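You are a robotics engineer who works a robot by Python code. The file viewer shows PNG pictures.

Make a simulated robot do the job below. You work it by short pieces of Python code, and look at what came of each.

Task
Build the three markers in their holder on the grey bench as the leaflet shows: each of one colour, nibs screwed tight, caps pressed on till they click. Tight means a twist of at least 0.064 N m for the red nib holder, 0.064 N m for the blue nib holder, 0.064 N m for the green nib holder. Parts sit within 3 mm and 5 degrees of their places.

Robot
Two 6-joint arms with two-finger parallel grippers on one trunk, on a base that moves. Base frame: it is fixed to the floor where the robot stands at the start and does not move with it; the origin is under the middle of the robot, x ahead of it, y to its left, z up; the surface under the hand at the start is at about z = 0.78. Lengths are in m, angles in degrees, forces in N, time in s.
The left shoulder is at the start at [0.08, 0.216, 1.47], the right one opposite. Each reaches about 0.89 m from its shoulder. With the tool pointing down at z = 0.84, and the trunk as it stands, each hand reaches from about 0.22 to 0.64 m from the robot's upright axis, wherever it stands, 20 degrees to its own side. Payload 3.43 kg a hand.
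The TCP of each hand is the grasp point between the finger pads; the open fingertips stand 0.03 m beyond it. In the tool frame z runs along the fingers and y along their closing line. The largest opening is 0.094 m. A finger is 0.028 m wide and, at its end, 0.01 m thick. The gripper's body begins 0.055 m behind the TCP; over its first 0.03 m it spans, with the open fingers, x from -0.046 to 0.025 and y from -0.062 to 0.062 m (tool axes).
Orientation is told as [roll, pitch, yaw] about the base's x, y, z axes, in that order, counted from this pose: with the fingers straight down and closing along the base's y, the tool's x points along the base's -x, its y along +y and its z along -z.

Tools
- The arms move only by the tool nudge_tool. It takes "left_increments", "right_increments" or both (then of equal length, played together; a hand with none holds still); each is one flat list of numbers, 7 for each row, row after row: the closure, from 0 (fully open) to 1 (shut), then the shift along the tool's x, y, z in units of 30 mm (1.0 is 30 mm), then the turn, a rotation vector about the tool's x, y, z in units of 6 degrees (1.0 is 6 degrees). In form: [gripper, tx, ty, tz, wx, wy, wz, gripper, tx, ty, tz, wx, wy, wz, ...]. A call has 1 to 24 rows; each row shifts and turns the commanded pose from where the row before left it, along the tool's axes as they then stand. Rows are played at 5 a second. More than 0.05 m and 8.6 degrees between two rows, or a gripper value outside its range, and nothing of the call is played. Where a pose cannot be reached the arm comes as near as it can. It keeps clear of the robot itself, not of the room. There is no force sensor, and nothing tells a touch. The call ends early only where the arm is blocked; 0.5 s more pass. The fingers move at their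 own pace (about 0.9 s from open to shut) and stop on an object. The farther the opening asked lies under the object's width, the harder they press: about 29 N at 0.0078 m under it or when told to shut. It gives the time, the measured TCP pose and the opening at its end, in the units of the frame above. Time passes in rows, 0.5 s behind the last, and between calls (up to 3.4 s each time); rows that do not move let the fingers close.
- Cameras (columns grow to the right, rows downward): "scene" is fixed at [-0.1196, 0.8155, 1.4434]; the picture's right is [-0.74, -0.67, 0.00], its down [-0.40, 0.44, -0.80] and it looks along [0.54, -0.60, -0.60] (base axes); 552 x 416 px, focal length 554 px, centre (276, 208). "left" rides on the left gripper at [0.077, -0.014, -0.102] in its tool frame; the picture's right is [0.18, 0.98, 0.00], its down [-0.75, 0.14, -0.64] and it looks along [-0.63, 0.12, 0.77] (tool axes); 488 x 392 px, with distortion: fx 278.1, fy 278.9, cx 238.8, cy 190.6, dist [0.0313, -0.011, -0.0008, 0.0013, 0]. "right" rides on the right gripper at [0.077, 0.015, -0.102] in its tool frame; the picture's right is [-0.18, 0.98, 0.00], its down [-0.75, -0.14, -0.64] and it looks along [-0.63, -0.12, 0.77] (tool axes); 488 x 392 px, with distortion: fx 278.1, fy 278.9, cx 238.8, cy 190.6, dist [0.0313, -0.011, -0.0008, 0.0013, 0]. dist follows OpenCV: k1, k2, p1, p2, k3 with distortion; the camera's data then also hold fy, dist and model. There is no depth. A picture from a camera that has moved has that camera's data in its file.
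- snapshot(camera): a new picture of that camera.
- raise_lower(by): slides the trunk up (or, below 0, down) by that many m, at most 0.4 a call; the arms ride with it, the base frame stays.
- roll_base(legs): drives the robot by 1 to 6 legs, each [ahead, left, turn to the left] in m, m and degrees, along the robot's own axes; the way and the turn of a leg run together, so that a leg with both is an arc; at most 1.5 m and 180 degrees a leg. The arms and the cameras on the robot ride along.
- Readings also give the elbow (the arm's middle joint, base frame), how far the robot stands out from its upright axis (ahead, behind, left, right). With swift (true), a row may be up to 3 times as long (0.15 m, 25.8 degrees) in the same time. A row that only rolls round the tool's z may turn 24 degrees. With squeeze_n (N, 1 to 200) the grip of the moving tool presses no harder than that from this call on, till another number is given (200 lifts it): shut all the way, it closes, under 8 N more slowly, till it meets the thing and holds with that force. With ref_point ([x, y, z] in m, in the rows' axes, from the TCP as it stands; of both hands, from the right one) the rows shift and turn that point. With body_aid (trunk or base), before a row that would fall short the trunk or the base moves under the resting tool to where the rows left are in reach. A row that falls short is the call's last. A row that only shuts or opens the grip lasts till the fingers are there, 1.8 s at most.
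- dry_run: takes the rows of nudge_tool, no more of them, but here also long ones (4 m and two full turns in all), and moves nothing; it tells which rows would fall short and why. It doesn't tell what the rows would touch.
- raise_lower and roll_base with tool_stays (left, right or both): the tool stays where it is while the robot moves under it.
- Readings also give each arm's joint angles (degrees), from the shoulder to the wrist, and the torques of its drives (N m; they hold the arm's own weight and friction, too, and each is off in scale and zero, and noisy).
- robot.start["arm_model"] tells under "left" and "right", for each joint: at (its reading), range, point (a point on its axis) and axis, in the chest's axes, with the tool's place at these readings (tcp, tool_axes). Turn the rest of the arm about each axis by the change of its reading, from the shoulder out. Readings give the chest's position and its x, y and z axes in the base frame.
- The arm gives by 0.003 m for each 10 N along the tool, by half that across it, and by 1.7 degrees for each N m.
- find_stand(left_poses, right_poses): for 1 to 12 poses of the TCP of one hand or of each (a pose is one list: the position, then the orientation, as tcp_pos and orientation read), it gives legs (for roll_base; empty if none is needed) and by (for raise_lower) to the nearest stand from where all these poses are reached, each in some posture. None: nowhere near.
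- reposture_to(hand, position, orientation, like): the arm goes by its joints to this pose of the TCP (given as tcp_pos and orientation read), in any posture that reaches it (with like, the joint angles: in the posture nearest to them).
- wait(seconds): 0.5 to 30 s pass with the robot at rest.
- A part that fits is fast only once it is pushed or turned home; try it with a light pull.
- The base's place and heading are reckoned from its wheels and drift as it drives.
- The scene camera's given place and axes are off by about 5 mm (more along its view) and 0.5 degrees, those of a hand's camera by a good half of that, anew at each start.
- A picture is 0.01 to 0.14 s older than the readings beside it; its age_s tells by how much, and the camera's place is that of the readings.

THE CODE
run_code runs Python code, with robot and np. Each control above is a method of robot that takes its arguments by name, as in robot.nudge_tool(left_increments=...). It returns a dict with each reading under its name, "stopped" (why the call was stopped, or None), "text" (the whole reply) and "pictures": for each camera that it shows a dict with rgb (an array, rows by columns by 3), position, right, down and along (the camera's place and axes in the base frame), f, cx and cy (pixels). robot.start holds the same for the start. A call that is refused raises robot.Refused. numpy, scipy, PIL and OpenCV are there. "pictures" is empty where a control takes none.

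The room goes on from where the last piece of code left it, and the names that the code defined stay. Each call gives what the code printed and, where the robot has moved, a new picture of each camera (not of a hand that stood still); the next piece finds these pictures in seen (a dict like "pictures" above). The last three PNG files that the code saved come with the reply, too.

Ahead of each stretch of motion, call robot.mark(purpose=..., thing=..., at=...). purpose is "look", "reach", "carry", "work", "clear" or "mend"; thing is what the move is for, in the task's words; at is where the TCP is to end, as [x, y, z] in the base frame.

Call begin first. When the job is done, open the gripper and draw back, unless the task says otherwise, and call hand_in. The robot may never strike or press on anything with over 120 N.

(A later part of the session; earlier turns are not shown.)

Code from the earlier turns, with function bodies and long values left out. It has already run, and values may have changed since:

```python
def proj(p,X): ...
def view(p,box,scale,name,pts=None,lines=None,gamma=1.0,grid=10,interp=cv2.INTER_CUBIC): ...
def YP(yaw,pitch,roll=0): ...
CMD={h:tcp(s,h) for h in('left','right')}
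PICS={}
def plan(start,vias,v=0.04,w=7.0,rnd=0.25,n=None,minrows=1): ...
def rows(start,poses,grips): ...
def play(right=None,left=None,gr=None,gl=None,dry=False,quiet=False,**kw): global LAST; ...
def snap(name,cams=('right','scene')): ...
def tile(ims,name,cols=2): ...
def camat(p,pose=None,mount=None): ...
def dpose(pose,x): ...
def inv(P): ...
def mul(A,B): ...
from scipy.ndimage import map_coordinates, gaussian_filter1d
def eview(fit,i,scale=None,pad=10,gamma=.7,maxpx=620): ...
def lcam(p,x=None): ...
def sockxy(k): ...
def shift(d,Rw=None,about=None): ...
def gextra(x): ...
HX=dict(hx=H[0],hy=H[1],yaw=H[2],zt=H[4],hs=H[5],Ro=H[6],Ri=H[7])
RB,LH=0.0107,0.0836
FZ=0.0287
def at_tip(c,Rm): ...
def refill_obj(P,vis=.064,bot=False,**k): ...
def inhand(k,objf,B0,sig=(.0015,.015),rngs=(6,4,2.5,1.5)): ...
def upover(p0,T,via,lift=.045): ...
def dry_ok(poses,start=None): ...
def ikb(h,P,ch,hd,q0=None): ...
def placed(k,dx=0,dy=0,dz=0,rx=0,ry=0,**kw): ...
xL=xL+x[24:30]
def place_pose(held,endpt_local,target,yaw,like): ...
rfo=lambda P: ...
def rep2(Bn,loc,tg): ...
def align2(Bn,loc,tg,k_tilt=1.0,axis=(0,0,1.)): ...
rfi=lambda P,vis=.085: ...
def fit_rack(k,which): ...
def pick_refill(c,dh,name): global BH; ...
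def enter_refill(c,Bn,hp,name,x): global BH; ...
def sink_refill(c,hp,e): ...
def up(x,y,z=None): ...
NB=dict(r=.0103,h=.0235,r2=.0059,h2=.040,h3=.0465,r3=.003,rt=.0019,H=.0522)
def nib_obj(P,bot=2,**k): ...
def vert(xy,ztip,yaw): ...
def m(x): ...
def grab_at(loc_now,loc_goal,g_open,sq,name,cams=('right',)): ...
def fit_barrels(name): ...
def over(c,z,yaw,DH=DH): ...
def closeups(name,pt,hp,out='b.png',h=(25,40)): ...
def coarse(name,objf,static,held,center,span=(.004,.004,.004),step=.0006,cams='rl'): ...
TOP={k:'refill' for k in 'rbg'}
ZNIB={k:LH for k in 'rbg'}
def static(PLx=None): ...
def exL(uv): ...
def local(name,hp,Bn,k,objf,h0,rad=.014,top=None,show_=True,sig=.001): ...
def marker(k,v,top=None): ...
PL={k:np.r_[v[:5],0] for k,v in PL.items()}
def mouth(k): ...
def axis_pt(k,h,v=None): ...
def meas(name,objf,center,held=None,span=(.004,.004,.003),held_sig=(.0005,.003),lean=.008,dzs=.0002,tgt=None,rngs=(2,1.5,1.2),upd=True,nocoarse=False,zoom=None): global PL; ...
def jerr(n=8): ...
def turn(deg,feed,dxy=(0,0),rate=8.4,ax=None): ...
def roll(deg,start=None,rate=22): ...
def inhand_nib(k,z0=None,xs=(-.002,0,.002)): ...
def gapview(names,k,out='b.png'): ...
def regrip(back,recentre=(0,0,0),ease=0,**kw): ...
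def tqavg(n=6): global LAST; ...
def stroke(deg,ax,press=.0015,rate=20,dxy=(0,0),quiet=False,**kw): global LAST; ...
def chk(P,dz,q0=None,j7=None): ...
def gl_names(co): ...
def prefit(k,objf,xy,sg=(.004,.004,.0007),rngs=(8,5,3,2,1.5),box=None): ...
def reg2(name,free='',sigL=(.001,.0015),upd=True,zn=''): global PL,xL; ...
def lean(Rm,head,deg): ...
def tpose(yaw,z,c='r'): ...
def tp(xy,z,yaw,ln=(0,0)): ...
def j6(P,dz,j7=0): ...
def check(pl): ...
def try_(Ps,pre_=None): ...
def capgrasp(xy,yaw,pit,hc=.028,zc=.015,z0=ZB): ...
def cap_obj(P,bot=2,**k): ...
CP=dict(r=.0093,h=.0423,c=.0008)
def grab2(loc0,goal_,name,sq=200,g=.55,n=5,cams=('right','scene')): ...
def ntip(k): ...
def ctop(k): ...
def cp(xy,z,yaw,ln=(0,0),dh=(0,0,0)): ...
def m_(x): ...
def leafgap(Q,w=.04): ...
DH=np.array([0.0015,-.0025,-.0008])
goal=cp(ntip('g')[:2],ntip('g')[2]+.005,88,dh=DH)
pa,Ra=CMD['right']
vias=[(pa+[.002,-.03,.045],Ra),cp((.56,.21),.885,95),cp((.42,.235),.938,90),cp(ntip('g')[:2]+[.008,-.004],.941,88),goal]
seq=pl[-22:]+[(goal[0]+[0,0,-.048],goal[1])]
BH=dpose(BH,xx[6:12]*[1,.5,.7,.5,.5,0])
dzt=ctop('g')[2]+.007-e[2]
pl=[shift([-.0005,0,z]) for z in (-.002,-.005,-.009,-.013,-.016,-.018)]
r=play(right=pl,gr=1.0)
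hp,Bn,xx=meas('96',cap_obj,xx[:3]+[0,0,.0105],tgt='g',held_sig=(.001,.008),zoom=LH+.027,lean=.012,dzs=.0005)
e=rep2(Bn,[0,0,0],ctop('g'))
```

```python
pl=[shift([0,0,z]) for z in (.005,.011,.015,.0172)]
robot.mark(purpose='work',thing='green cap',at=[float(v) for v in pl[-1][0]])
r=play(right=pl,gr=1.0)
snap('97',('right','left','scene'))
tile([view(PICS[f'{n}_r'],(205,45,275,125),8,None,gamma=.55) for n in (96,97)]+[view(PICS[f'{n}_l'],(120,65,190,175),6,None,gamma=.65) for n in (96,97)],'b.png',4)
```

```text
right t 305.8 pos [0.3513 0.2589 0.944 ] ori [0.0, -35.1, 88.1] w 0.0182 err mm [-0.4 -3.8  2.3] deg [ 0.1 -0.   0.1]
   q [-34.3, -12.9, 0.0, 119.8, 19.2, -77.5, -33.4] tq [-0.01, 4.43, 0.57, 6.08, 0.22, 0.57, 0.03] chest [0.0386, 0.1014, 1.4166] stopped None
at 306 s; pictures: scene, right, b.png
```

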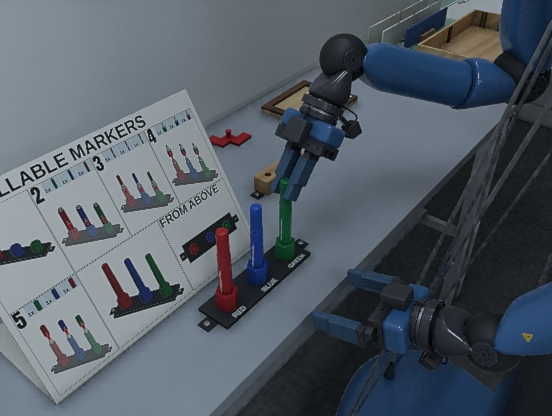

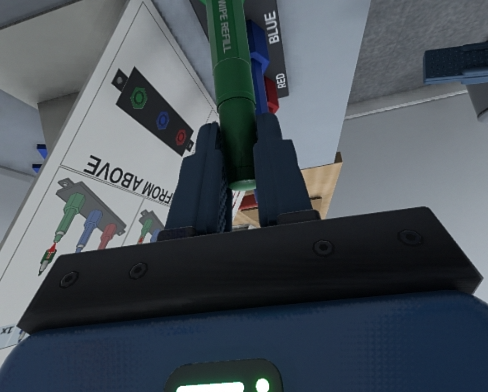

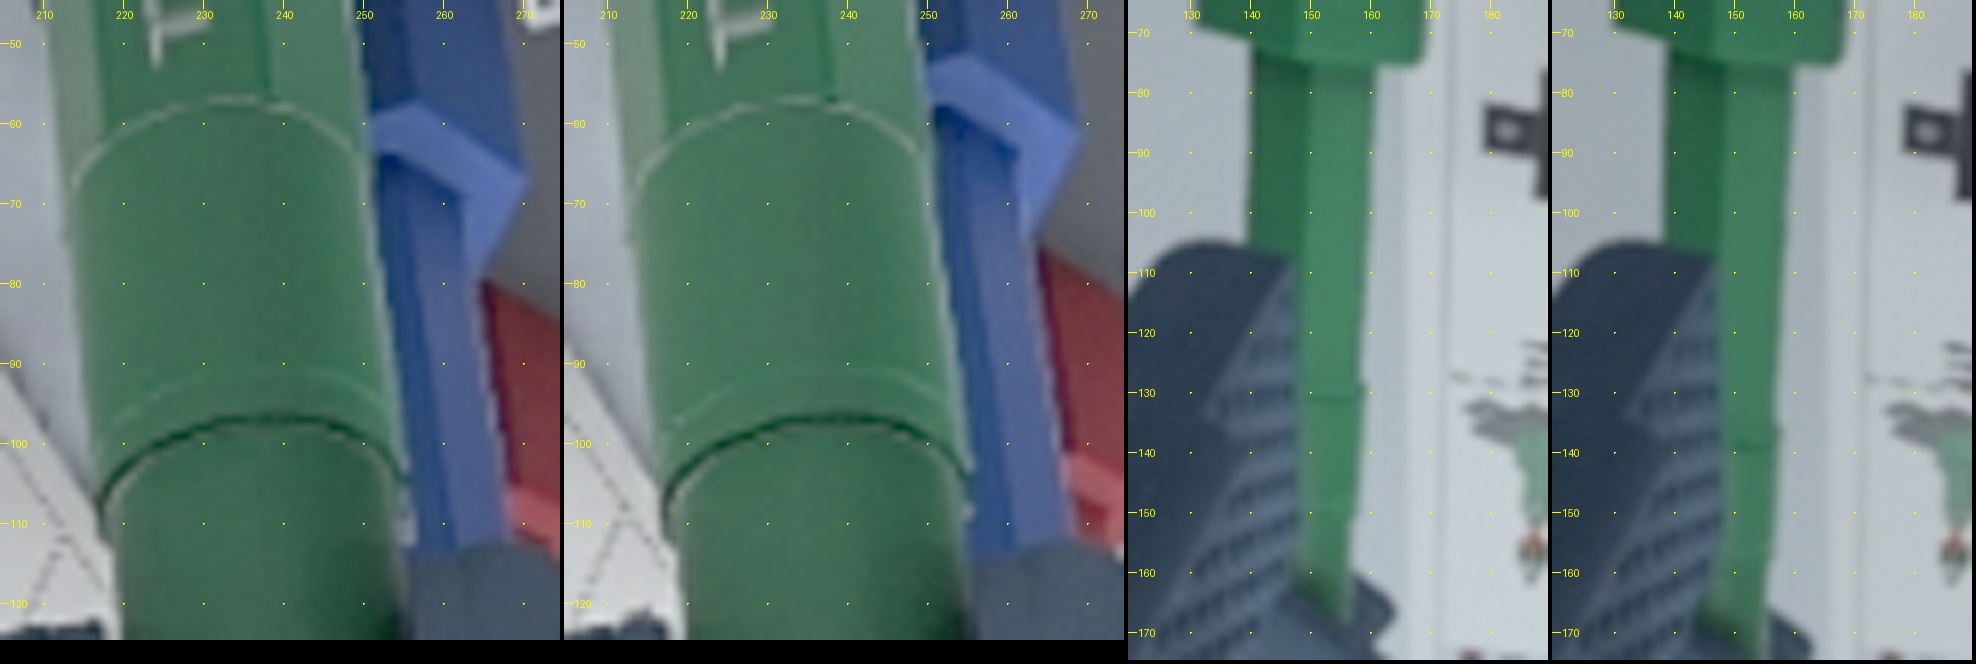

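```python
TOP['g']='cap'
dn=[shift([-.0003,0,z]) for z in (-.003,-.0062,-.008)]
keep=CMD['right']; CMD['right']=dn[-1]; pa,Ra=CMD['right']
vias=[(pa+[0,-.035,.04],Ra),(pa+[.04,-.115,.045],Ra)]
pl=plan(CMD['right'],vias,v=.03,w=6); CMD['right']=keep
seq=dn+pl; tx=robot.dry_run(right_increments=rows(CMD['right'],seq,np.ones(len(seq))))['text']; print(tx); assert 'every row' in tx
robot.mark(purpose='clear',thing='green cap',at=[float(v) for v in pl[-1][0]])
r=play(right=dn+[dn[-1]]*2,gr=[1,1,1,1,.55])
r=play(right=pl,gr=np.linspace(.55,0,len(pl)))
snap('98',('right','left','scene'))
xx,ft=reg2('98','g',zn='g'); xx,ft=reg2('98','rbg',sigL=(.0005,.001))
for k in 'rbg':
    top=axis_pt(k,ZNIB[k]+NB['h']+CP['h']); print(k,'top',top.round(4),'off socket mm',((top[:2]-sockxy(k))*1000).round(1),'lean deg',np.degrees(np.linalg.norm(PL[k][3:5])).round(2),'ZNIB',round(ZNIB[k],4))
tile([eview(ft,0,maxpx=800),eview(ft,1,maxpx=800)],'b.png',2)
```

```text
every row is in reach
right t 307.2 pos [0.3489 0.258  0.9363] ori [0.0, -35.1, 88.0] w 0.042 err mm [-2.5 -4.7  2.6] deg [ 0.1 -0.  -0. ]
   q [-34.4, -13.4, 0.0, 118.6, 19.3, -75.9, -33.8] tq [0.43, 4.39, 0.57, 5.87, 0.28, 0.55, 0.0] chest [0.0385, 0.1011, 1.4166] stopped None
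right t 308.9 pos [0.3892 0.1439 0.98  ] ori [0.0, -35.1, 88.1] w 0.0941 err mm [-2.2 -3.8  1.3] deg [ 0.1 -0.   0.1]
   q [-7.9, -19.2, 0.0, 131.5, 30.0, -92.9, -53.8] tq [0.38, 2.73, 0.74, 5.72, 0.31, 0.39, 0.0] chest [0.0385, 0.1011, 1.4166] stopped None
rms px [(513, 0.28), (414, 0.25)]
dL [-0.03 -0.09  0.11] [-0.01 -0.03 -0.01] dS [ 0.07  0.01 -0.05] dZNIB [0.   0.   0.36]
r [-1.1 -0.5  0.7 -2.8 16.4] -1.6
b [-1.5  0.4  0.8  5.5 15.4] 2.1
g [ 0.8 -0.   1.2  3.2 -3.9] -5.7
rms px [(478, 0.28), (413, 0.25)]
dL [-0.02 -0.02 -0.02] [ 0.02  0.01 -0.  ] dS [ 0.05 -0.03 -0.08] dZNIB [0. 0. 0.]
r [-1.1 -0.6  0.7 -3.1 16.1] -0.3
b [-1.6  0.4  0.9  5.5 16.1] 2.2
g [ 0.9 -0.1  1.3  2.6 -5.3] -5.7
r top [0.3442 0.4207 0.9368] off socket mm [ 1.3 -0.1] lean deg 0.94 ZNIB 0.0836
b top [0.3483 0.3455 0.9369] off socket mm [ 0.8 -0.5] lean deg 0.98 ZNIB 0.0836
g top [0.3522 0.2707 0.9373] off socket mm [ 0.1 -0.5] lean deg 0.34 ZNIB 0.0836
at 309 s; pictures: scene, right, b.png
```

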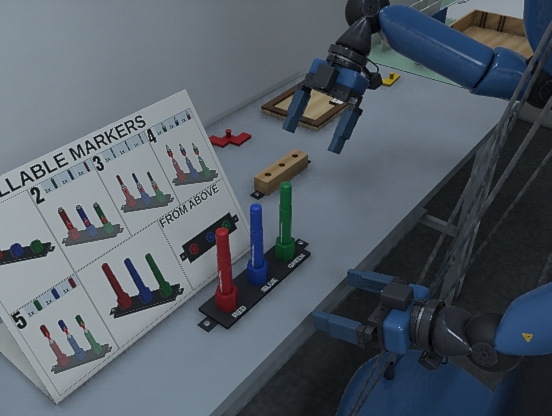

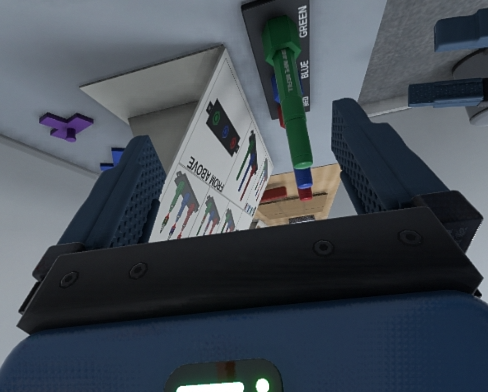

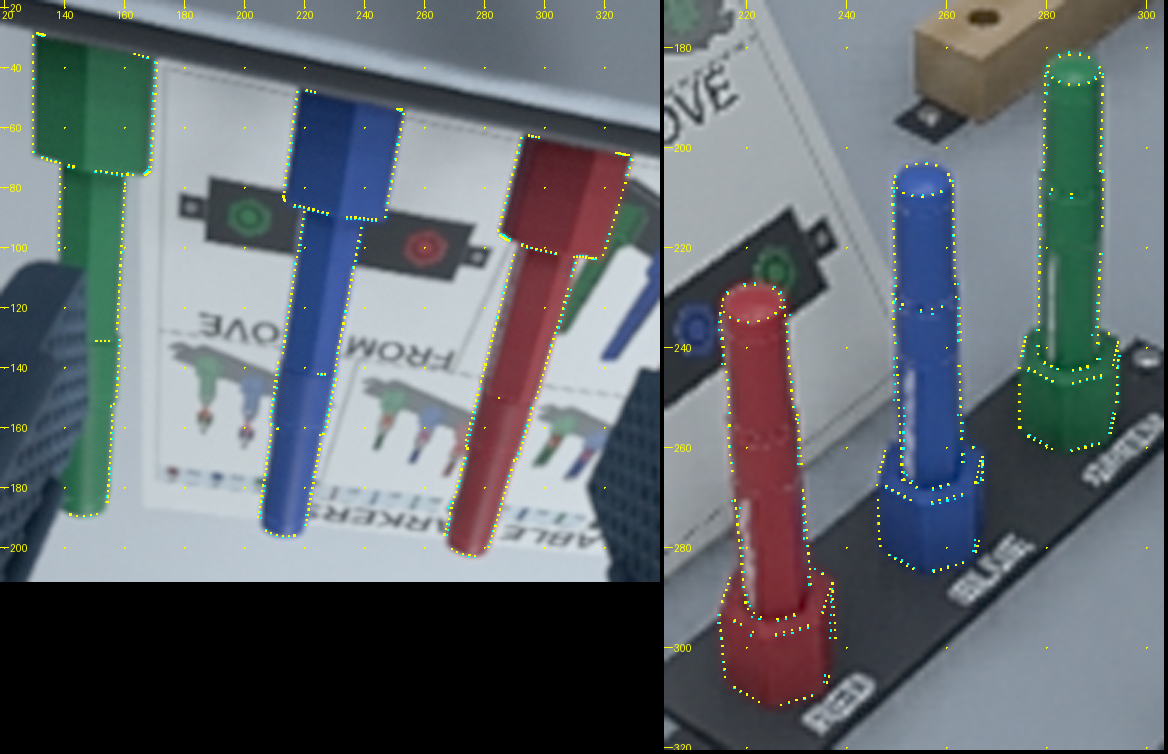

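```python
print(RB,HX)
tile([view(PICS['98_l'],(120,25,340,135),8,None,gamma=.65,grid=10)],'a.png',1)
tile([view(PICS['98_r'],(250,5,330,125),8,None,gamma=.55,grid=10),view(PICS['98_s'],(205,215,305,320),9,None,gamma=.6,grid=10)],'b.png',2)
```

```text
0.0107 {'hx': np.float64(0.3475005664975554), 'hy': np.float64(0.3459944307519533), 'yaw': np.float64(3.541743395675334), 'zt': np.float64(0.8187866550335317), 'hs': np.float64(0.03169676597491614), 'Ro': np.float64(0.018502280149548935), 'Ri': np.float64(0.011546225065051955)}
at 309 s; pictures: a.png, b.png
```

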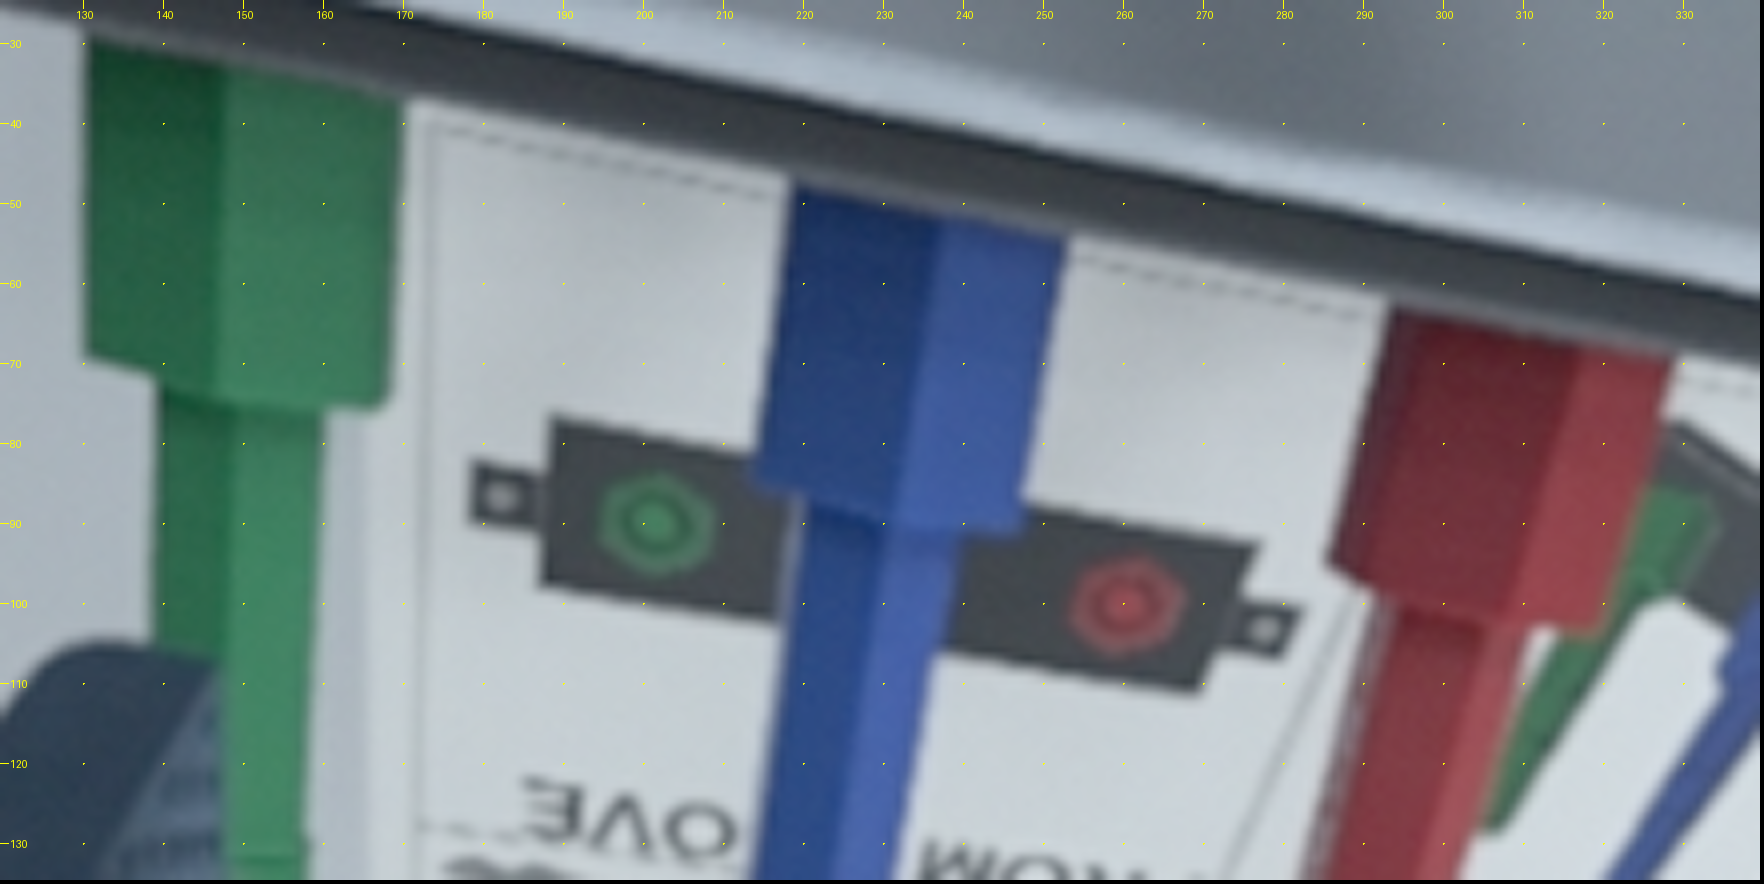

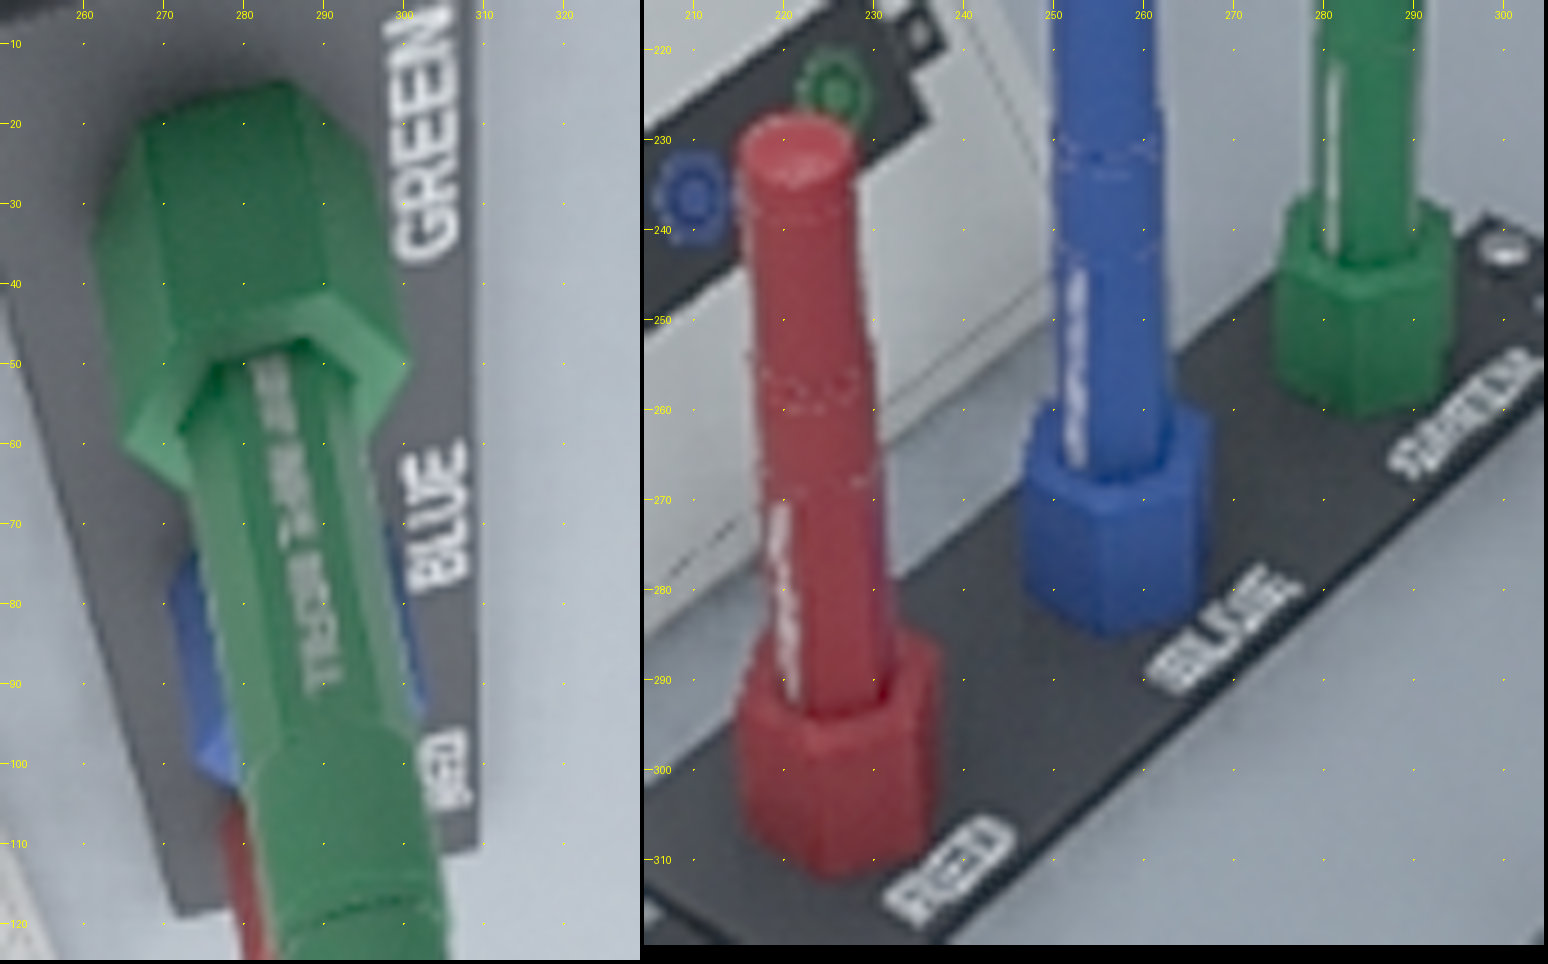

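```python
def twist(name,k,what,dzcam=0):
    cam=lcam(PICS[name+'_l'],xL); cam=dict(cam); cam['position']=cam['position']+[0,0,dzcam]
    img=cam['rgb'].astype(float); out=[]
    zs=np.linspace(.797,.812,10) if what=='s' else np.linspace(.824,.845 if k=='g' else .864,14); R_h=HX['Ro'] if what=='s' else RB
    for z in zs:
        c=np.r_[sockxy(k),z] if what=='s' else axis_pt(k,z-.788)
        dv=c[:2]-cam['position'][:2]; D=np.linalg.norm(dv); dv/=D; lat=np.array([-dv[1],dv[0],0])
        s=np.linspace(-R_h*1.45,R_h*1.45,241); uv=proj(cam,c+s[:,None]*lat)
        pr_=np.stack([map_coordinates(img[...,i],[uv[:,1],uv[:,0]],order=3) for i in range(3)],1)
        g=np.linalg.norm(gaussian_filter1d(pr_,2.5,axis=0,order=1),axis=1)
        def latpos(t):
            a=np.radians(HX['yaw']+t+60*np.arange(6)); V=R_h*np.stack([np.cos(a),np.sin(a)],1); l=(V@lat[:2])*D/(D+V@dv); near=(V@dv).argmin(); return l.min(),l[near],l.max()
        m0=latpos(0); pk=[]
        for v in m0:
            w_=np.where(np.abs(s-v)<.0028)[0]; i=w_[g[w_].argmax()]; j=np.arange(max(i-8,0),min(i+9,241)); ww=np.maximum(g[j]-.7*g[i],0); pk.append((s[j]*ww).sum()/ww.sum())
        ts=np.linspace(-14,14,281); mm=np.array([latpos(t) for t in ts]); f_=mm[:,1]-(mm[:,0]+mm[:,2])/2
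        out.append(ts[np.abs(f_-(pk[1]-(pk[0]+pk[2])/2)).argmin()])
    return round(float(np.median(out)),1),round(float(np.std(out)),1)
for n in ('56','60','67','68','78','79','86','92','98'):
    print(n,{k:(twist(n,k,'s')[0],twist(n,k,'b')) for k in 'rbg'})
print('54',twist('54','g','b',.03),'53',twist('53','g','b',.03),'41',twist('41','g','b',.03))
```

```text
56 {'r': (0.4, (0.0, 2.8)), 'b': (-0.3, (1.1, 2.6)), 'g': (-1.2, (-5.7, 0.8))}
60 {'r': (0.8, (0.4, 2.6)), 'b': (-0.3, (0.3, 3.3)), 'g': (-1.4, (-6.3, 0.8))}
67 {'r': (0.6, (0.0, 3.1)), 'b': (-0.3, (-8.7, 2.5)), 'g': (-1.0, (-6.4, 0.9))}
68 {'r': (0.6, (0.9, 3.2)), 'b': (-0.3, (-6.9, 2.6)), 'g': (-0.8, (-5.9, 0.5))}
78 {'r': (0.4, (-7.9, 2.8)), 'b': (-0.2, (-6.3, 1.8)), 'g': (-0.9, (-6.5, 0.5))}
79 {'r': (0.6, (-5.5, 2.9)), 'b': (-0.1, (-6.5, 2.2)), 'g': (-0.8, (-6.1, 0.4))}
86 {'r': (0.5, (-6.2, 2.4)), 'b': (-0.2, (-6.8, 1.9)), 'g': (-1.1, (-5.8, 0.7))}
92 {'r': (0.5, (-6.0, 3.2)), 'b': (-0.1, (-2.1, 3.3)), 'g': (-0.8, (-6.3, 0.7))}
98 {'r': (0.5, (-5.9, 3.0)), 'b': (-0.1, (-2.2, 2.9)), 'g': (-0.8, (-5.2, 0.5))}
54 (-8.9, 1.1) 53 (-7.3, 0.7) 41 (-3.2, 0.7)
at 309 s; pictures: none, as the robot has not moved
```

```python
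def twist2(cam,k,zs,axf,R_h=RB,show_=False):
    """twist from the two inner facet edges or one inner edge and the silhouettes"""
    img=cam['rgb'].astype(float); prof=[]; s=np.linspace(-R_h*1.45,R_h*1.45,241)
    for z in zs:
        c=axf(z); dv=c[:2]-cam['position'][:2]; D=np.linalg.norm(dv); dv/=D; lat=np.array([-dv[1],dv[0],0])
        uv=proj(cam,c+s[:,None]*lat); prof.append(np.stack([map_coordinates(img[...,i],[uv[:,1],uv[:,0]],order=3) for i in range(3)],1))
    pr_=np.median(prof,0); g=np.linalg.norm(gaussian_filter1d(pr_,2.5,axis=0,order=1),axis=1)
    pk=[i for i in range(3,238) if g[i]==g[max(0,i-6):i+7].max() and g[i]>.06*g.max()]
    def lp(t):
        a=np.radians(HX['yaw']+t+60*np.arange(6)); V=R_h*np.stack([np.cos(a),np.sin(a)],1); l=(V@lat[:2])*D/(D+V@dv); vis=(V@dv<.45*R_h); return np.sort(l[vis]*1000).round(2)
    print(k,'peaks mm',[(round(s[i]*1000,2),round(g[i],2)) for i in pk]); print('    model 0:',lp(0),' -6:',lp(-6))
cam=lcam(PICS['98_l'],xL)
twist2(cam,'g',np.linspace(.824,.845,20),lambda z:axis_pt('g',z-.788))
twist2(cam,'b',np.linspace(.838,.85,20),lambda z:axis_pt('b',z-.788))
twist2(cam,'r',np.linspace(.838,.865,20),lambda z:axis_pt('r',z-.788))
cam=lcam(PICS['56_l'],xL); print('before screwing')
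twist2(cam,'b',np.linspace(.838,.85,20),lambda z:axis_pt('b',z-.788))
twist2(cam,'r',np.linspace(.838,.865,20),lambda z:axis_pt('r',z-.788))
tile([view(PICS['85_r'],(195,0,265,75),9,None,gamma=.55),view(PICS['91_r'],(195,0,265,75),9,None,gamma=.55),view(PICS['97_r'],(195,0,265,75),9,None,gamma=.55)],'a.png',3)
```

```text
g peaks mm [(np.float64(-9.7), np.float64(12.2)), (np.float64(-0.78), np.float64(2.58)), (np.float64(9.44), np.float64(9.66)), (np.float64(14.74), np.float64(2.54))]
    model 0: [-10.13  -1.75   8.5    9.87]  -6: [-9.7  -0.6   9.15]
b peaks mm [(np.float64(-9.7), np.float64(11.05)), (np.float64(1.29), np.float64(2.73)), (np.float64(9.7), np.float64(11.42))]
    model 0: [-9.61 -8.87  1.12  9.91]  -6: [-10.05  -8.18   2.27  10.28]
r peaks mm [(np.float64(-10.6), np.float64(11.55)), (np.float64(-7.11), np.float64(3.29)), (np.float64(5.04), np.float64(2.37)), (np.float64(10.6), np.float64(11.97))]
    model 0: [-10.47  -7.1    3.74  10.6 ]  -6: [-10.64  -6.2    4.81  10.7 ]
before screwing
b peaks mm [(np.float64(-9.05), np.float64(11.64)), (np.float64(1.16), np.float64(2.69)), (np.float64(9.96), np.float64(10.12))]
    model 0: [-9.61 -8.87  1.12  9.91]  -6: [-10.05  -8.18   2.27  10.28]
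r peaks mm [(np.float64(-10.34), np.float64(9.35)), (np.float64(-7.24), np.float64(3.79)), (np.float64(4.14), np.float64(2.21)), (np.float64(10.86), np.float64(10.64))]
    model 0: [-10.47  -7.1    3.74  10.6 ]  -6: [-10.64  -6.2    4.81  10.7 ]
at 309 s; pictures: a.png
```

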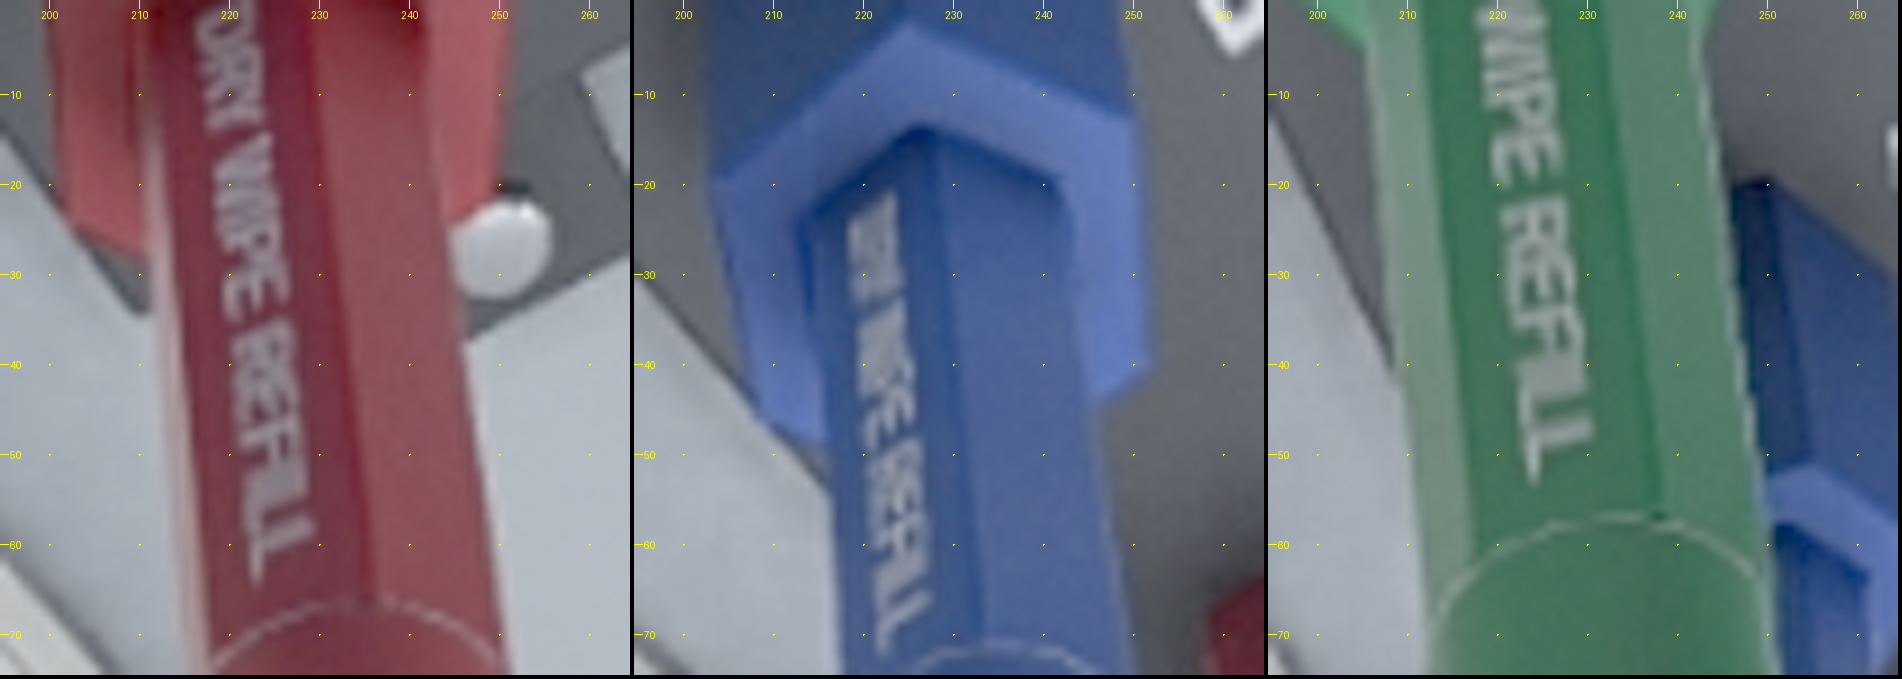

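```python
for n,k,d_ in (('85','r',(.0008,-.0012,-.002)),('91','b',(.0015,-.0015,-.002)),('97','g',(.0015,-.001,.0)),('98','g',(.001,-.001,0))):
    p=PICS[n+'_r']; cam=camat(p,dpose(p['cmd'],np.r_[d_,0,0,0])); print(n,end=' ')
    twist2(cam,k,np.linspace(.845,.868,20),lambda z:axis_pt(k,z-.788))
```

```text
85 r peaks mm [(np.float64(-10.73), np.float64(6.44)), (np.float64(-9.05), np.float64(13.82)), (np.float64(-5.82), np.float64(6.54)), (np.float64(-1.68), np.float64(5.78)), (np.float64(2.2), np.float64(4.16)), (np.float64(10.08), np.float64(21.54))]
    model 0: [-9.57 -8.96  1.49 10.2 ]  -6: [-10.01  -8.25   2.69  10.5 ]
91 b peaks mm [(np.float64(-9.83), np.float64(15.5)), (np.float64(-7.11), np.float64(6.34)), (np.float64(-4.65), np.float64(2.74)), (np.float64(-3.23), np.float64(2.65)), (np.float64(0.52), np.float64(3.14)), (np.float64(10.21), np.float64(5.39)), (np.float64(14.74), np.float64(0.97))]
    model 0: [-9.88 -0.39  9.57]  -6: [-9.36 -9.24  0.85 10.04]
97 g peaks mm [(np.float64(-15.13), np.float64(0.86)), (np.float64(-12.15), np.float64(8.17)), (np.float64(-10.86), np.float64(3.16)), (np.float64(-7.76), np.float64(7.35)), (np.float64(-3.88), np.float64(8.76)), (np.float64(-1.94), np.float64(3.53)), (np.float64(0.39), np.float64(9.72)), (np.float64(4.4), np.float64(3.82)), (np.float64(10.6), np.float64(11.21)), (np.float64(13.96), np.float64(3.08))]
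    model 0: [-10.37  -7.38   3.9   10.68]  -6: [-10.6   -6.47   5.    10.74]
98 g peaks mm [(np.float64(-15.0), np.float64(1.41)), (np.float64(-11.64), np.float64(4.55)), (np.float64(-10.21), np.float64(3.02)), (np.float64(-5.3), np.float64(2.46)), (np.float64(-1.16), np.float64(5.69)), (np.float64(0.39), np.float64(1.53)), (np.float64(3.1), np.float64(4.84)), (np.float64(6.72), np.float64(3.66)), (np.float64(10.86), np.float64(6.1))]
    model 0: [-10.71  -5.23   5.88  10.68]  -6: [-10.66  -4.19   6.81  10.53]
at 309 s; pictures: none, as the robot has not moved
```

```python
for n in ('86','88','89','90','91','92','98'):
    cam=lcam(PICS[n+'_l'],xL); print(n,'L',end=' '); twist2(cam,'b',np.linspace(.838,.85,20),lambda z:axis_pt('b',z-.788))
for n,d_ in (('88',(.0043,-.0041,-.0013)),('89',(.00245,-.0016,-.0005)),('90',(.0023,-.0002,.0114))):
    p=PICS[n+'_r']; cam=camat(p,dpose(p['cmd'],np.r_[d_,0,0,0])); print(n,'R',end=' ')
    twist2(cam,'b',np.linspace(.845,.868,20),lambda z:axis_pt('b',z-.788))
```

```text
86 L b peaks mm [(np.float64(-9.83), np.float64(7.94)), (np.float64(2.46), np.float64(2.14)), (np.float64(10.21), np.float64(10.05))]
    model 0: [-9.61 -8.87  1.12  9.91]  -6: [-10.05  -8.18   2.27  10.28]
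88 L b peaks mm [(np.float64(-10.34), np.float64(9.6)), (np.float64(2.07), np.float64(2.52)), (np.float64(9.83), np.float64(11.47))]
    model 0: [-9.61 -8.87  1.12  9.91]  -6: [-10.05  -8.18   2.27  10.28]
89 L b peaks mm [(np.float64(-8.66), np.float64(9.55)), (np.float64(2.46), np.float64(2.1)), (np.float64(10.6), np.float64(9.96))]
    model 0: [-9.61 -8.87  1.12  9.91]  -6: [-10.05  -8.18   2.27  10.28]
90 L b peaks mm [(np.float64(-7.11), np.float64(8.97)), (np.float64(3.75), np.float64(2.03)), (np.float64(11.89), np.float64(11.1))]
    model 0: [-9.61 -8.87  1.12  9.91]  -6: [-10.05  -8.18   2.27  10.28]
91 L b peaks mm [(np.float64(-9.31), np.float64(10.49)), (np.float64(1.68), np.float64(2.41)), (np.float64(9.96), np.float64(10.34))]
    model 0: [-9.61 -8.87  1.12  9.91]  -6: [-10.05  -8.18   2.27  10.28]
92 L b peaks mm [(np.float64(-9.96), np.float64(11.04)), (np.float64(1.16), np.float64(2.52)), (np.float64(9.57), np.float64(10.52))]
    model 0: [-9.61 -8.87  1.12  9.91]  -6: [-10.05  -8.18   2.27  10.28]
98 L b peaks mm [(np.float64(-9.7), np.float64(11.05)), (np.float64(1.29), np.float64(2.73)), (np.float64(9.7), np.float64(11.42))]
    model 0: [-9.61 -8.87  1.12  9.91]  -6: [-10.05  -8.18   2.27  10.28]
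88 R b peaks mm [(np.float64(-14.87), np.float64(1.07)), (np.float64(-13.32), np.float64(0.81)), (np.float64(-10.6), np.float64(12.37)), (np.float64(-8.02), np.float64(2.52)), (np.float64(-6.72), np.float64(1.41)), (np.float64(0.26), np.float64(2.81)), (np.float64(9.05), np.float64(4.64))]
    model 0: [-9.6   0.31  9.85]  -6: [-9.54 -9.01  1.54 10.26]
89 R b peaks mm [(np.float64(-10.21), np.float64(15.68)), (np.float64(-7.5), np.float64(4.69)), (np.float64(-5.43), np.float64(1.97)), (np.float64(-3.75), np.float64(1.81)), (np.float64(0.0), np.float64(2.44)), (np.float64(9.57), np.float64(4.82))]
    model 0: [-9.89 -0.39  9.57]  -6: [-9.37 -9.24  0.85 10.05]
90 R b peaks mm [(np.float64(-9.83), np.float64(15.32)), (np.float64(-7.24), np.float64(4.04)), (np.float64(-5.56), np.float64(2.12)), (np.float64(-3.75), np.float64(1.61)), (np.float64(0.39), np.float64(2.19)), (np.float64(9.96), np.float64(5.07)), (np.float64(14.61), np.float64(1.02))]
    model 0: [-9.9  -0.41  9.57]  -6: [-9.38 -9.23  0.83 10.04]
at 309 s; pictures: none, as the robot has not moved
```

```python
DH=np.array([.0012,-.0013,-.001])
def mgrasp(k,yaw,dh=DH):
    c=axis_pt(k,.135); G=capgrasp(c[:2],yaw,-35,z0=.8946+.001); return G[0]-dh,G[1]
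G=mgrasp('r',87); pa,Ra=CMD['right']
vias=[(np.array([.357,.255,.985]),YP(88,-35)),(G[0]+[.002,-.04,.048],G[1]),G]
pl=plan(CMD['right'],vias,v=.036,w=6); o_=check(pl)
print(np.array([Q[0]+Q[1]@[.014,0,FZ] for Q in pl]).round(3))
g_=np.interp(np.arange(len(pl)),[0,len(pl)-4],[0,.5])
r=play(right=pl,gr=g_,dry=True); assert 'every row' in r['text']
robot.mark(purpose='mend',thing='red marker',at=[float(v) for v in G[0]])
r=play(right=pl,gr=g_)
snap('99',('right','left','scene'))
hp,Bn,xx=meas('99',None,DH,tgt='r',zoom=LH+.027)
lc=mul(inv(hp),(ctop('r'),np.eye(3))); print('cap base in hand',(lc[0]*1000).round(1),'mid',(mul(inv(hp),(axis_pt('r',.135),np.eye(3)))[0]*1000).round(1))
```

```text
10 rows; min [-49. -18.   0.  97.  11. -91. -51.   0.] max [-11.5   7.3   0.  130.9  28.7 -71.4 -19.3   0. ]
[[0.387 0.166 0.948]
 [0.379 0.192 0.949]
 [0.369 0.225 0.951]
 [0.36  0.26  0.953]
 [0.354 0.294 0.953]
 [0.35  0.329 0.953]
 [0.346 0.364 0.951]
 [0.344 0.392 0.936]
 [0.343 0.41  0.916]
 [0.343 0.418 0.905]]
DRY 10 every row is in reach
right t 311.4 pos [0.3397 0.4108 0.939 ] ori [0.0, -34.9, 86.9] w 0.047 err mm [-2.6 -2.6  2.1] deg [-0.1   0.01 -0.1 ]
   q [-49.0, 7.0, 0.0, 97.8, 10.9, -71.6, -18.7] tq [1.01, 8.74, 0.57, 6.1, 0.22, 0.7, -0.06] chest [0.0385, 0.1013, 1.4166] stopped None
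rms [(366, 0.32), (834, 0.27), (309, 0.27)] hand d [ 0.02  0.63 -1.16] [-0.1   0.56 -0.1 ] held d [-0. -0.  0.] [ 0. -0.  0.] xr 0.0
barrel r [-0.7 -0.3  0.7  0.7  9.8] -2.9
cap base in hand [18.3 -0.9 37.5] mid [ 2.1 -0.9 14.3]
at 311 s; pictures: scene, right, a.png
```

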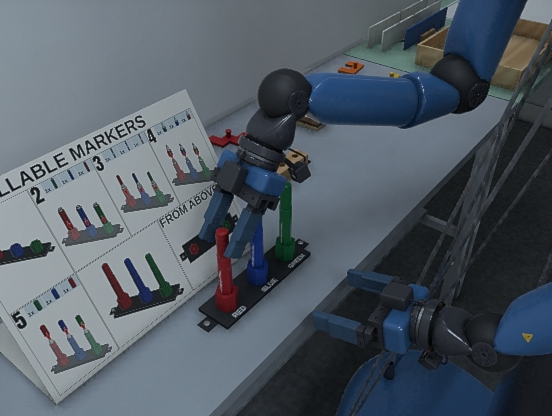

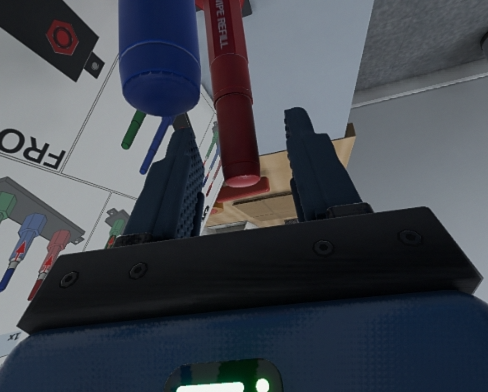

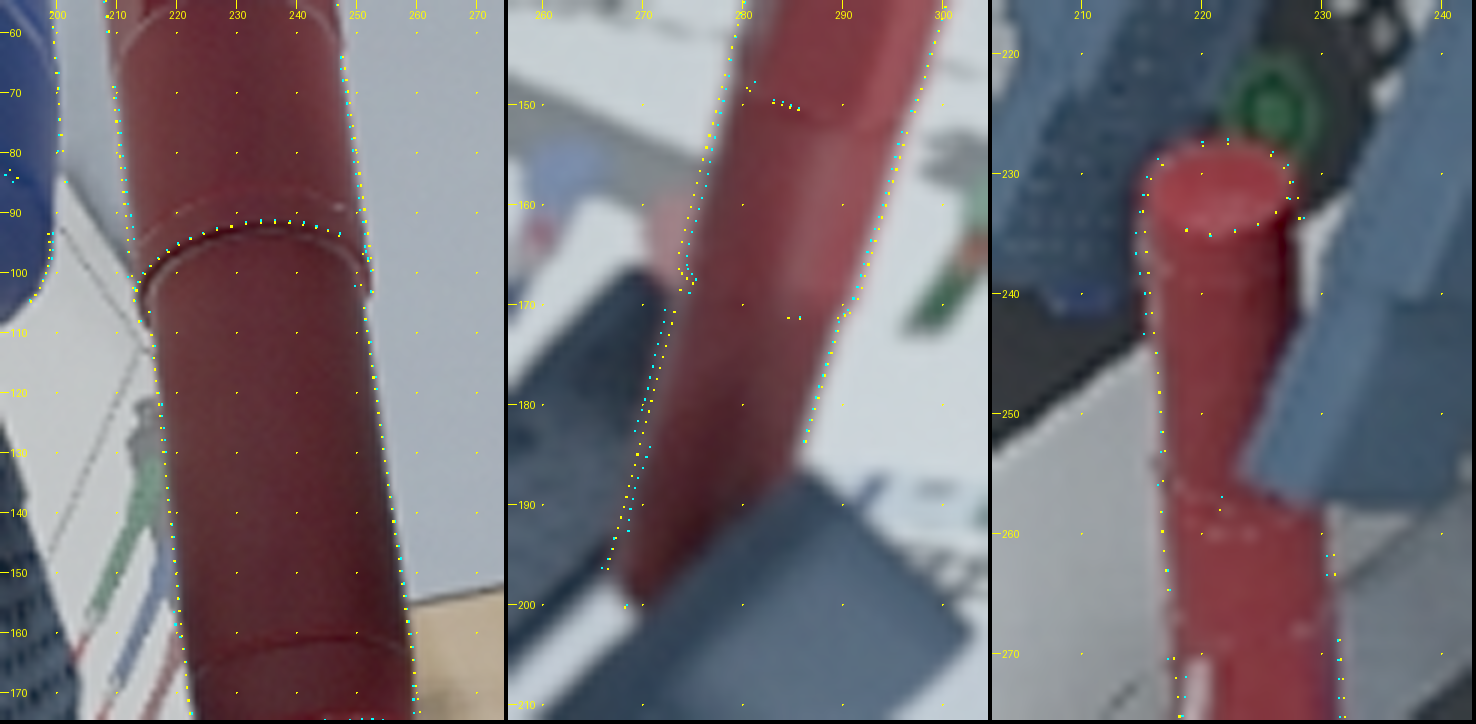

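```python
robot.mark(purpose='mend',thing='red marker',at=[float(v) for v in CMD['right'][0]])
tl=turn(-6.5,0,rate=4,ax=np.array([.0021,0,.0143]))
r=play(right=[CMD['right']]+tl,gr=1.0,squeeze_n=15)
snap('100',('right','left','scene'))
print({k:twist('100',k,'b') for k in 'rbg'})
twist2(lcam(PICS['100_l'],xL),'r',np.linspace(.838,.865,20),lambda z:axis_pt('r',z-.788))
tile([view(PICS[f'{n}_l'],(270,70,330,175),8,None,gamma=.65) for n in (99,100)]+[view(PICS[f'{n}_r'],(195,0,265,115),7,None,gamma=.55) for n in (99,100)],'b.png',4)
```

```text
right t 314.4 pos [0.3417 0.4095 0.939 ] ori [0.1, -34.9, 93.2] w 0.0186 err mm [-1.3 -3.9  2.1] deg [-0.1   0.08 -0.24]
   q [-46.9, 7.8, 0.0, 96.7, 15.8, -73.2, -27.2] tq [1.05, 9.38, 0.66, 5.45, 0.21, 0.54, -0.08] chest [0.0385, 0.1012, 1.4166] stopped None
{'r': (0.4, 3.1), 'b': (-2.5, 2.2), 'g': (-6.0, 0.8)}
r peaks mm [(np.float64(-10.86), np.float64(10.42)), (np.float64(3.1), np.float64(2.89)), (np.float64(9.83), np.float64(11.44))]
    model 0: [-10.47  -7.1    3.74  10.6 ]  -6: [-10.64  -6.2    4.81  10.7 ]
at 314 s; pictures: scene, right, b.png
```

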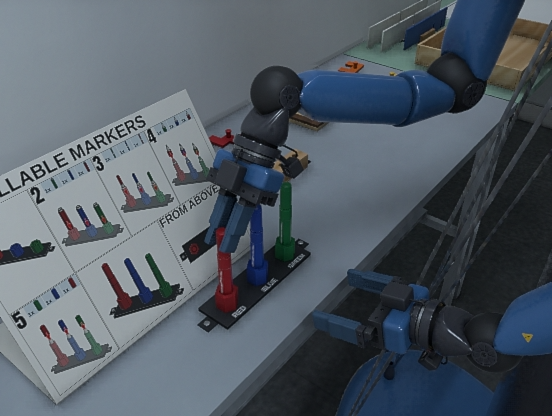

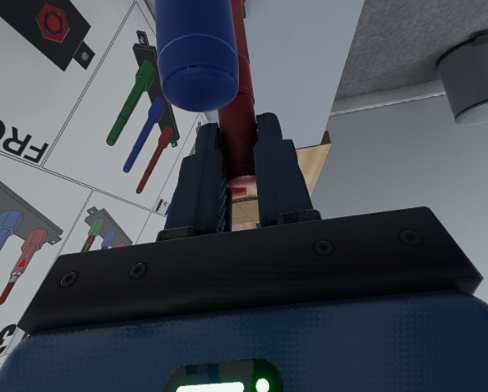

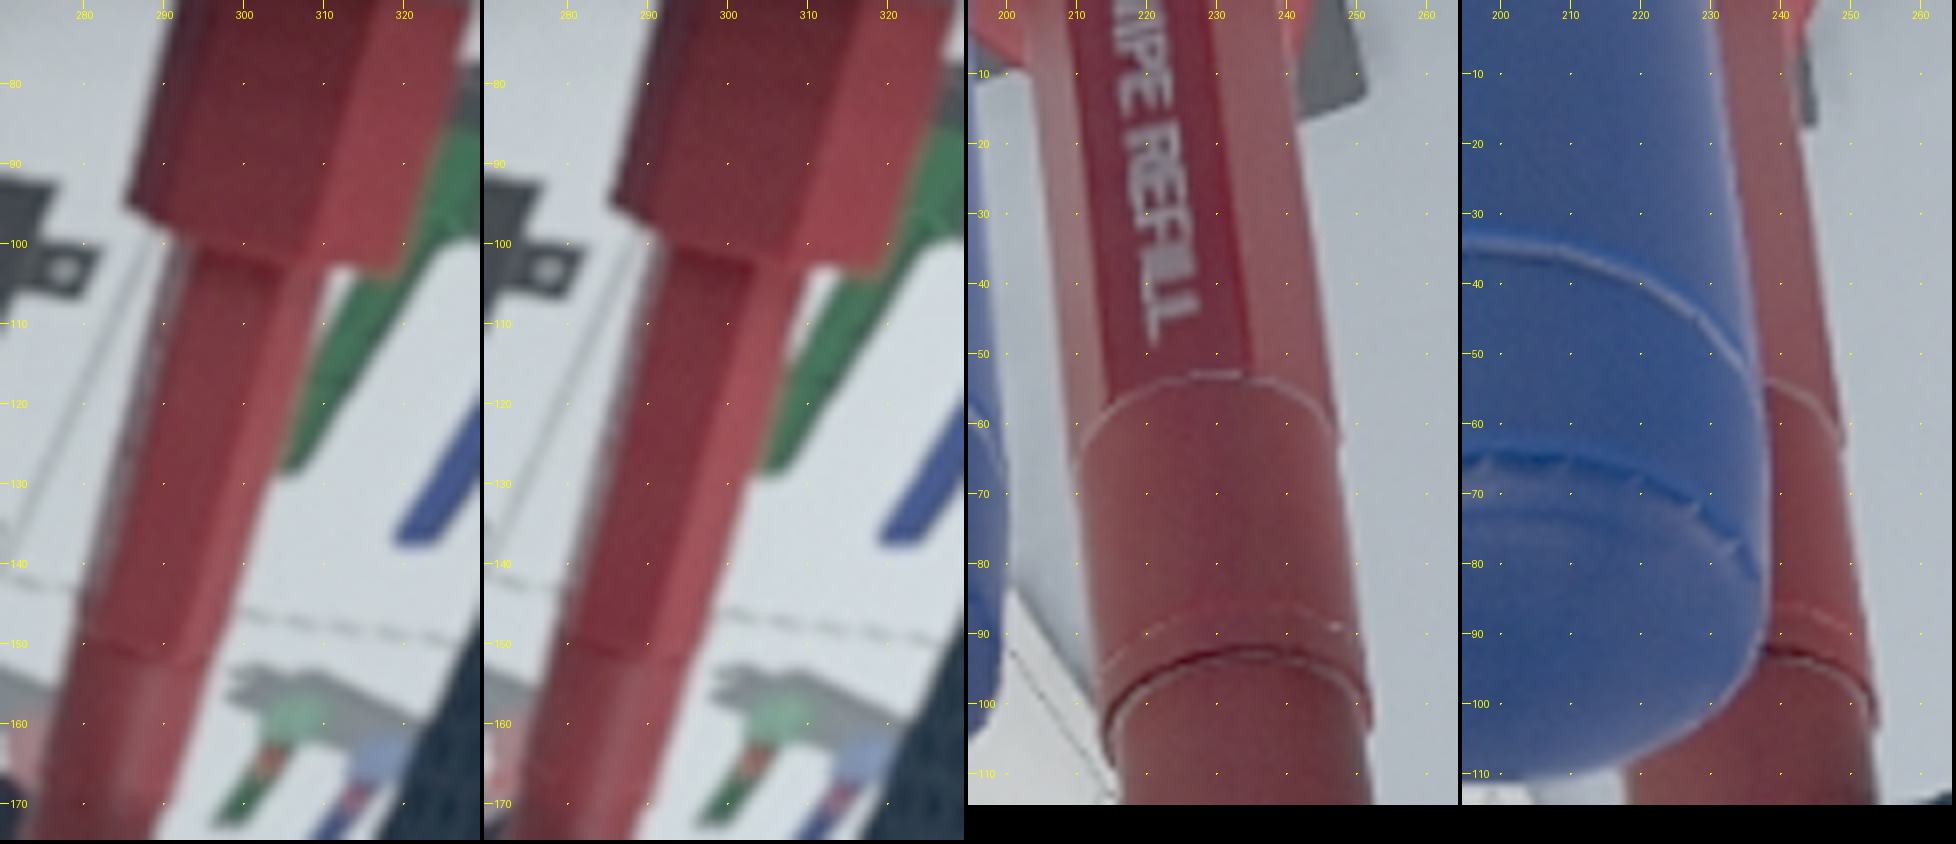

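```python
DH=np.array([.0012,-.0025,-.001])
G=mgrasp('g',88,DH); pa,Ra=CMD['right']
vias=[(pa+[0,-.02,.046],Ra),(G[0]+[0,.012,.046],G[1]),G]
pl=plan(CMD['right'],vias,v=.032,w=6); o_=check(pl)
print(np.array([Q[0]+Q[1]@[.014,0,FZ] for Q in pl]).round(3))
r=play(right=[CMD['right']]+pl,gr=.5,dry=True); assert 'every row' in r['text']
robot.mark(purpose='mend',thing='green marker',at=[float(v) for v in G[0]])
r=play(right=[CMD['right']]+pl,gr=.5)
snap('101',('right','left','scene'))
hp,Bn,xx=meas('101',None,DH,tgt='g',zoom=LH+.027)
mid=mul(inv(hp),(axis_pt('g',.135),np.eye(3)))[0]; print('mid',(mid*1000).round(1))
print({k:twist('101',k,'b') for k in 'rbg'})
```

```text
9 rows; min [-46. -13.   0.  99.  16. -84. -33.   0.] max [-34.8   7.8   0.  122.1  19.1 -75.1 -26.3   0. ]
[[0.343 0.414 0.916]
 [0.343 0.404 0.936]
 [0.344 0.384 0.95 ]
 [0.346 0.356 0.951]
 [0.348 0.327 0.951]
 [0.35  0.298 0.951]
 [0.351 0.279 0.937]
 [0.351 0.272 0.916]
 [0.351 0.27  0.905]]
DRY 10 every row is in reach
right t 317.6 pos [0.3494 0.2571 0.9381] ori [0.0, -35.2, 88.1] w 0.0476 err mm [-1.2 -7.5  1.2] deg [ 0.2  -0.01  0.1 ]
   q [-34.1, -13.2, 0.0, 118.9, 19.7, -76.3, -34.1] tq [-0.02, 4.55, 0.56, 6.03, 0.22, 0.57, 0.03] chest [0.0384, 0.1011, 1.4166] stopped None
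rms [(437, 0.31), (839, 0.28), (399, 0.27)] hand d [ 2.5  -1.96 -1.62] [0.08 0.39 0.08] held d [ 0. -0.  0.] [0. 0. 0.] xr 0.0
barrel g [ 0.5  0.   1.3  5.7 -1.1] -5.4
mid [ 0.5  0.8 14.2]
{'r': (1.7, 2.9), 'b': (-1.8, 2.6), 'g': (-5.5, 0.7)}
at 318 s; pictures: scene, right, a.png
```

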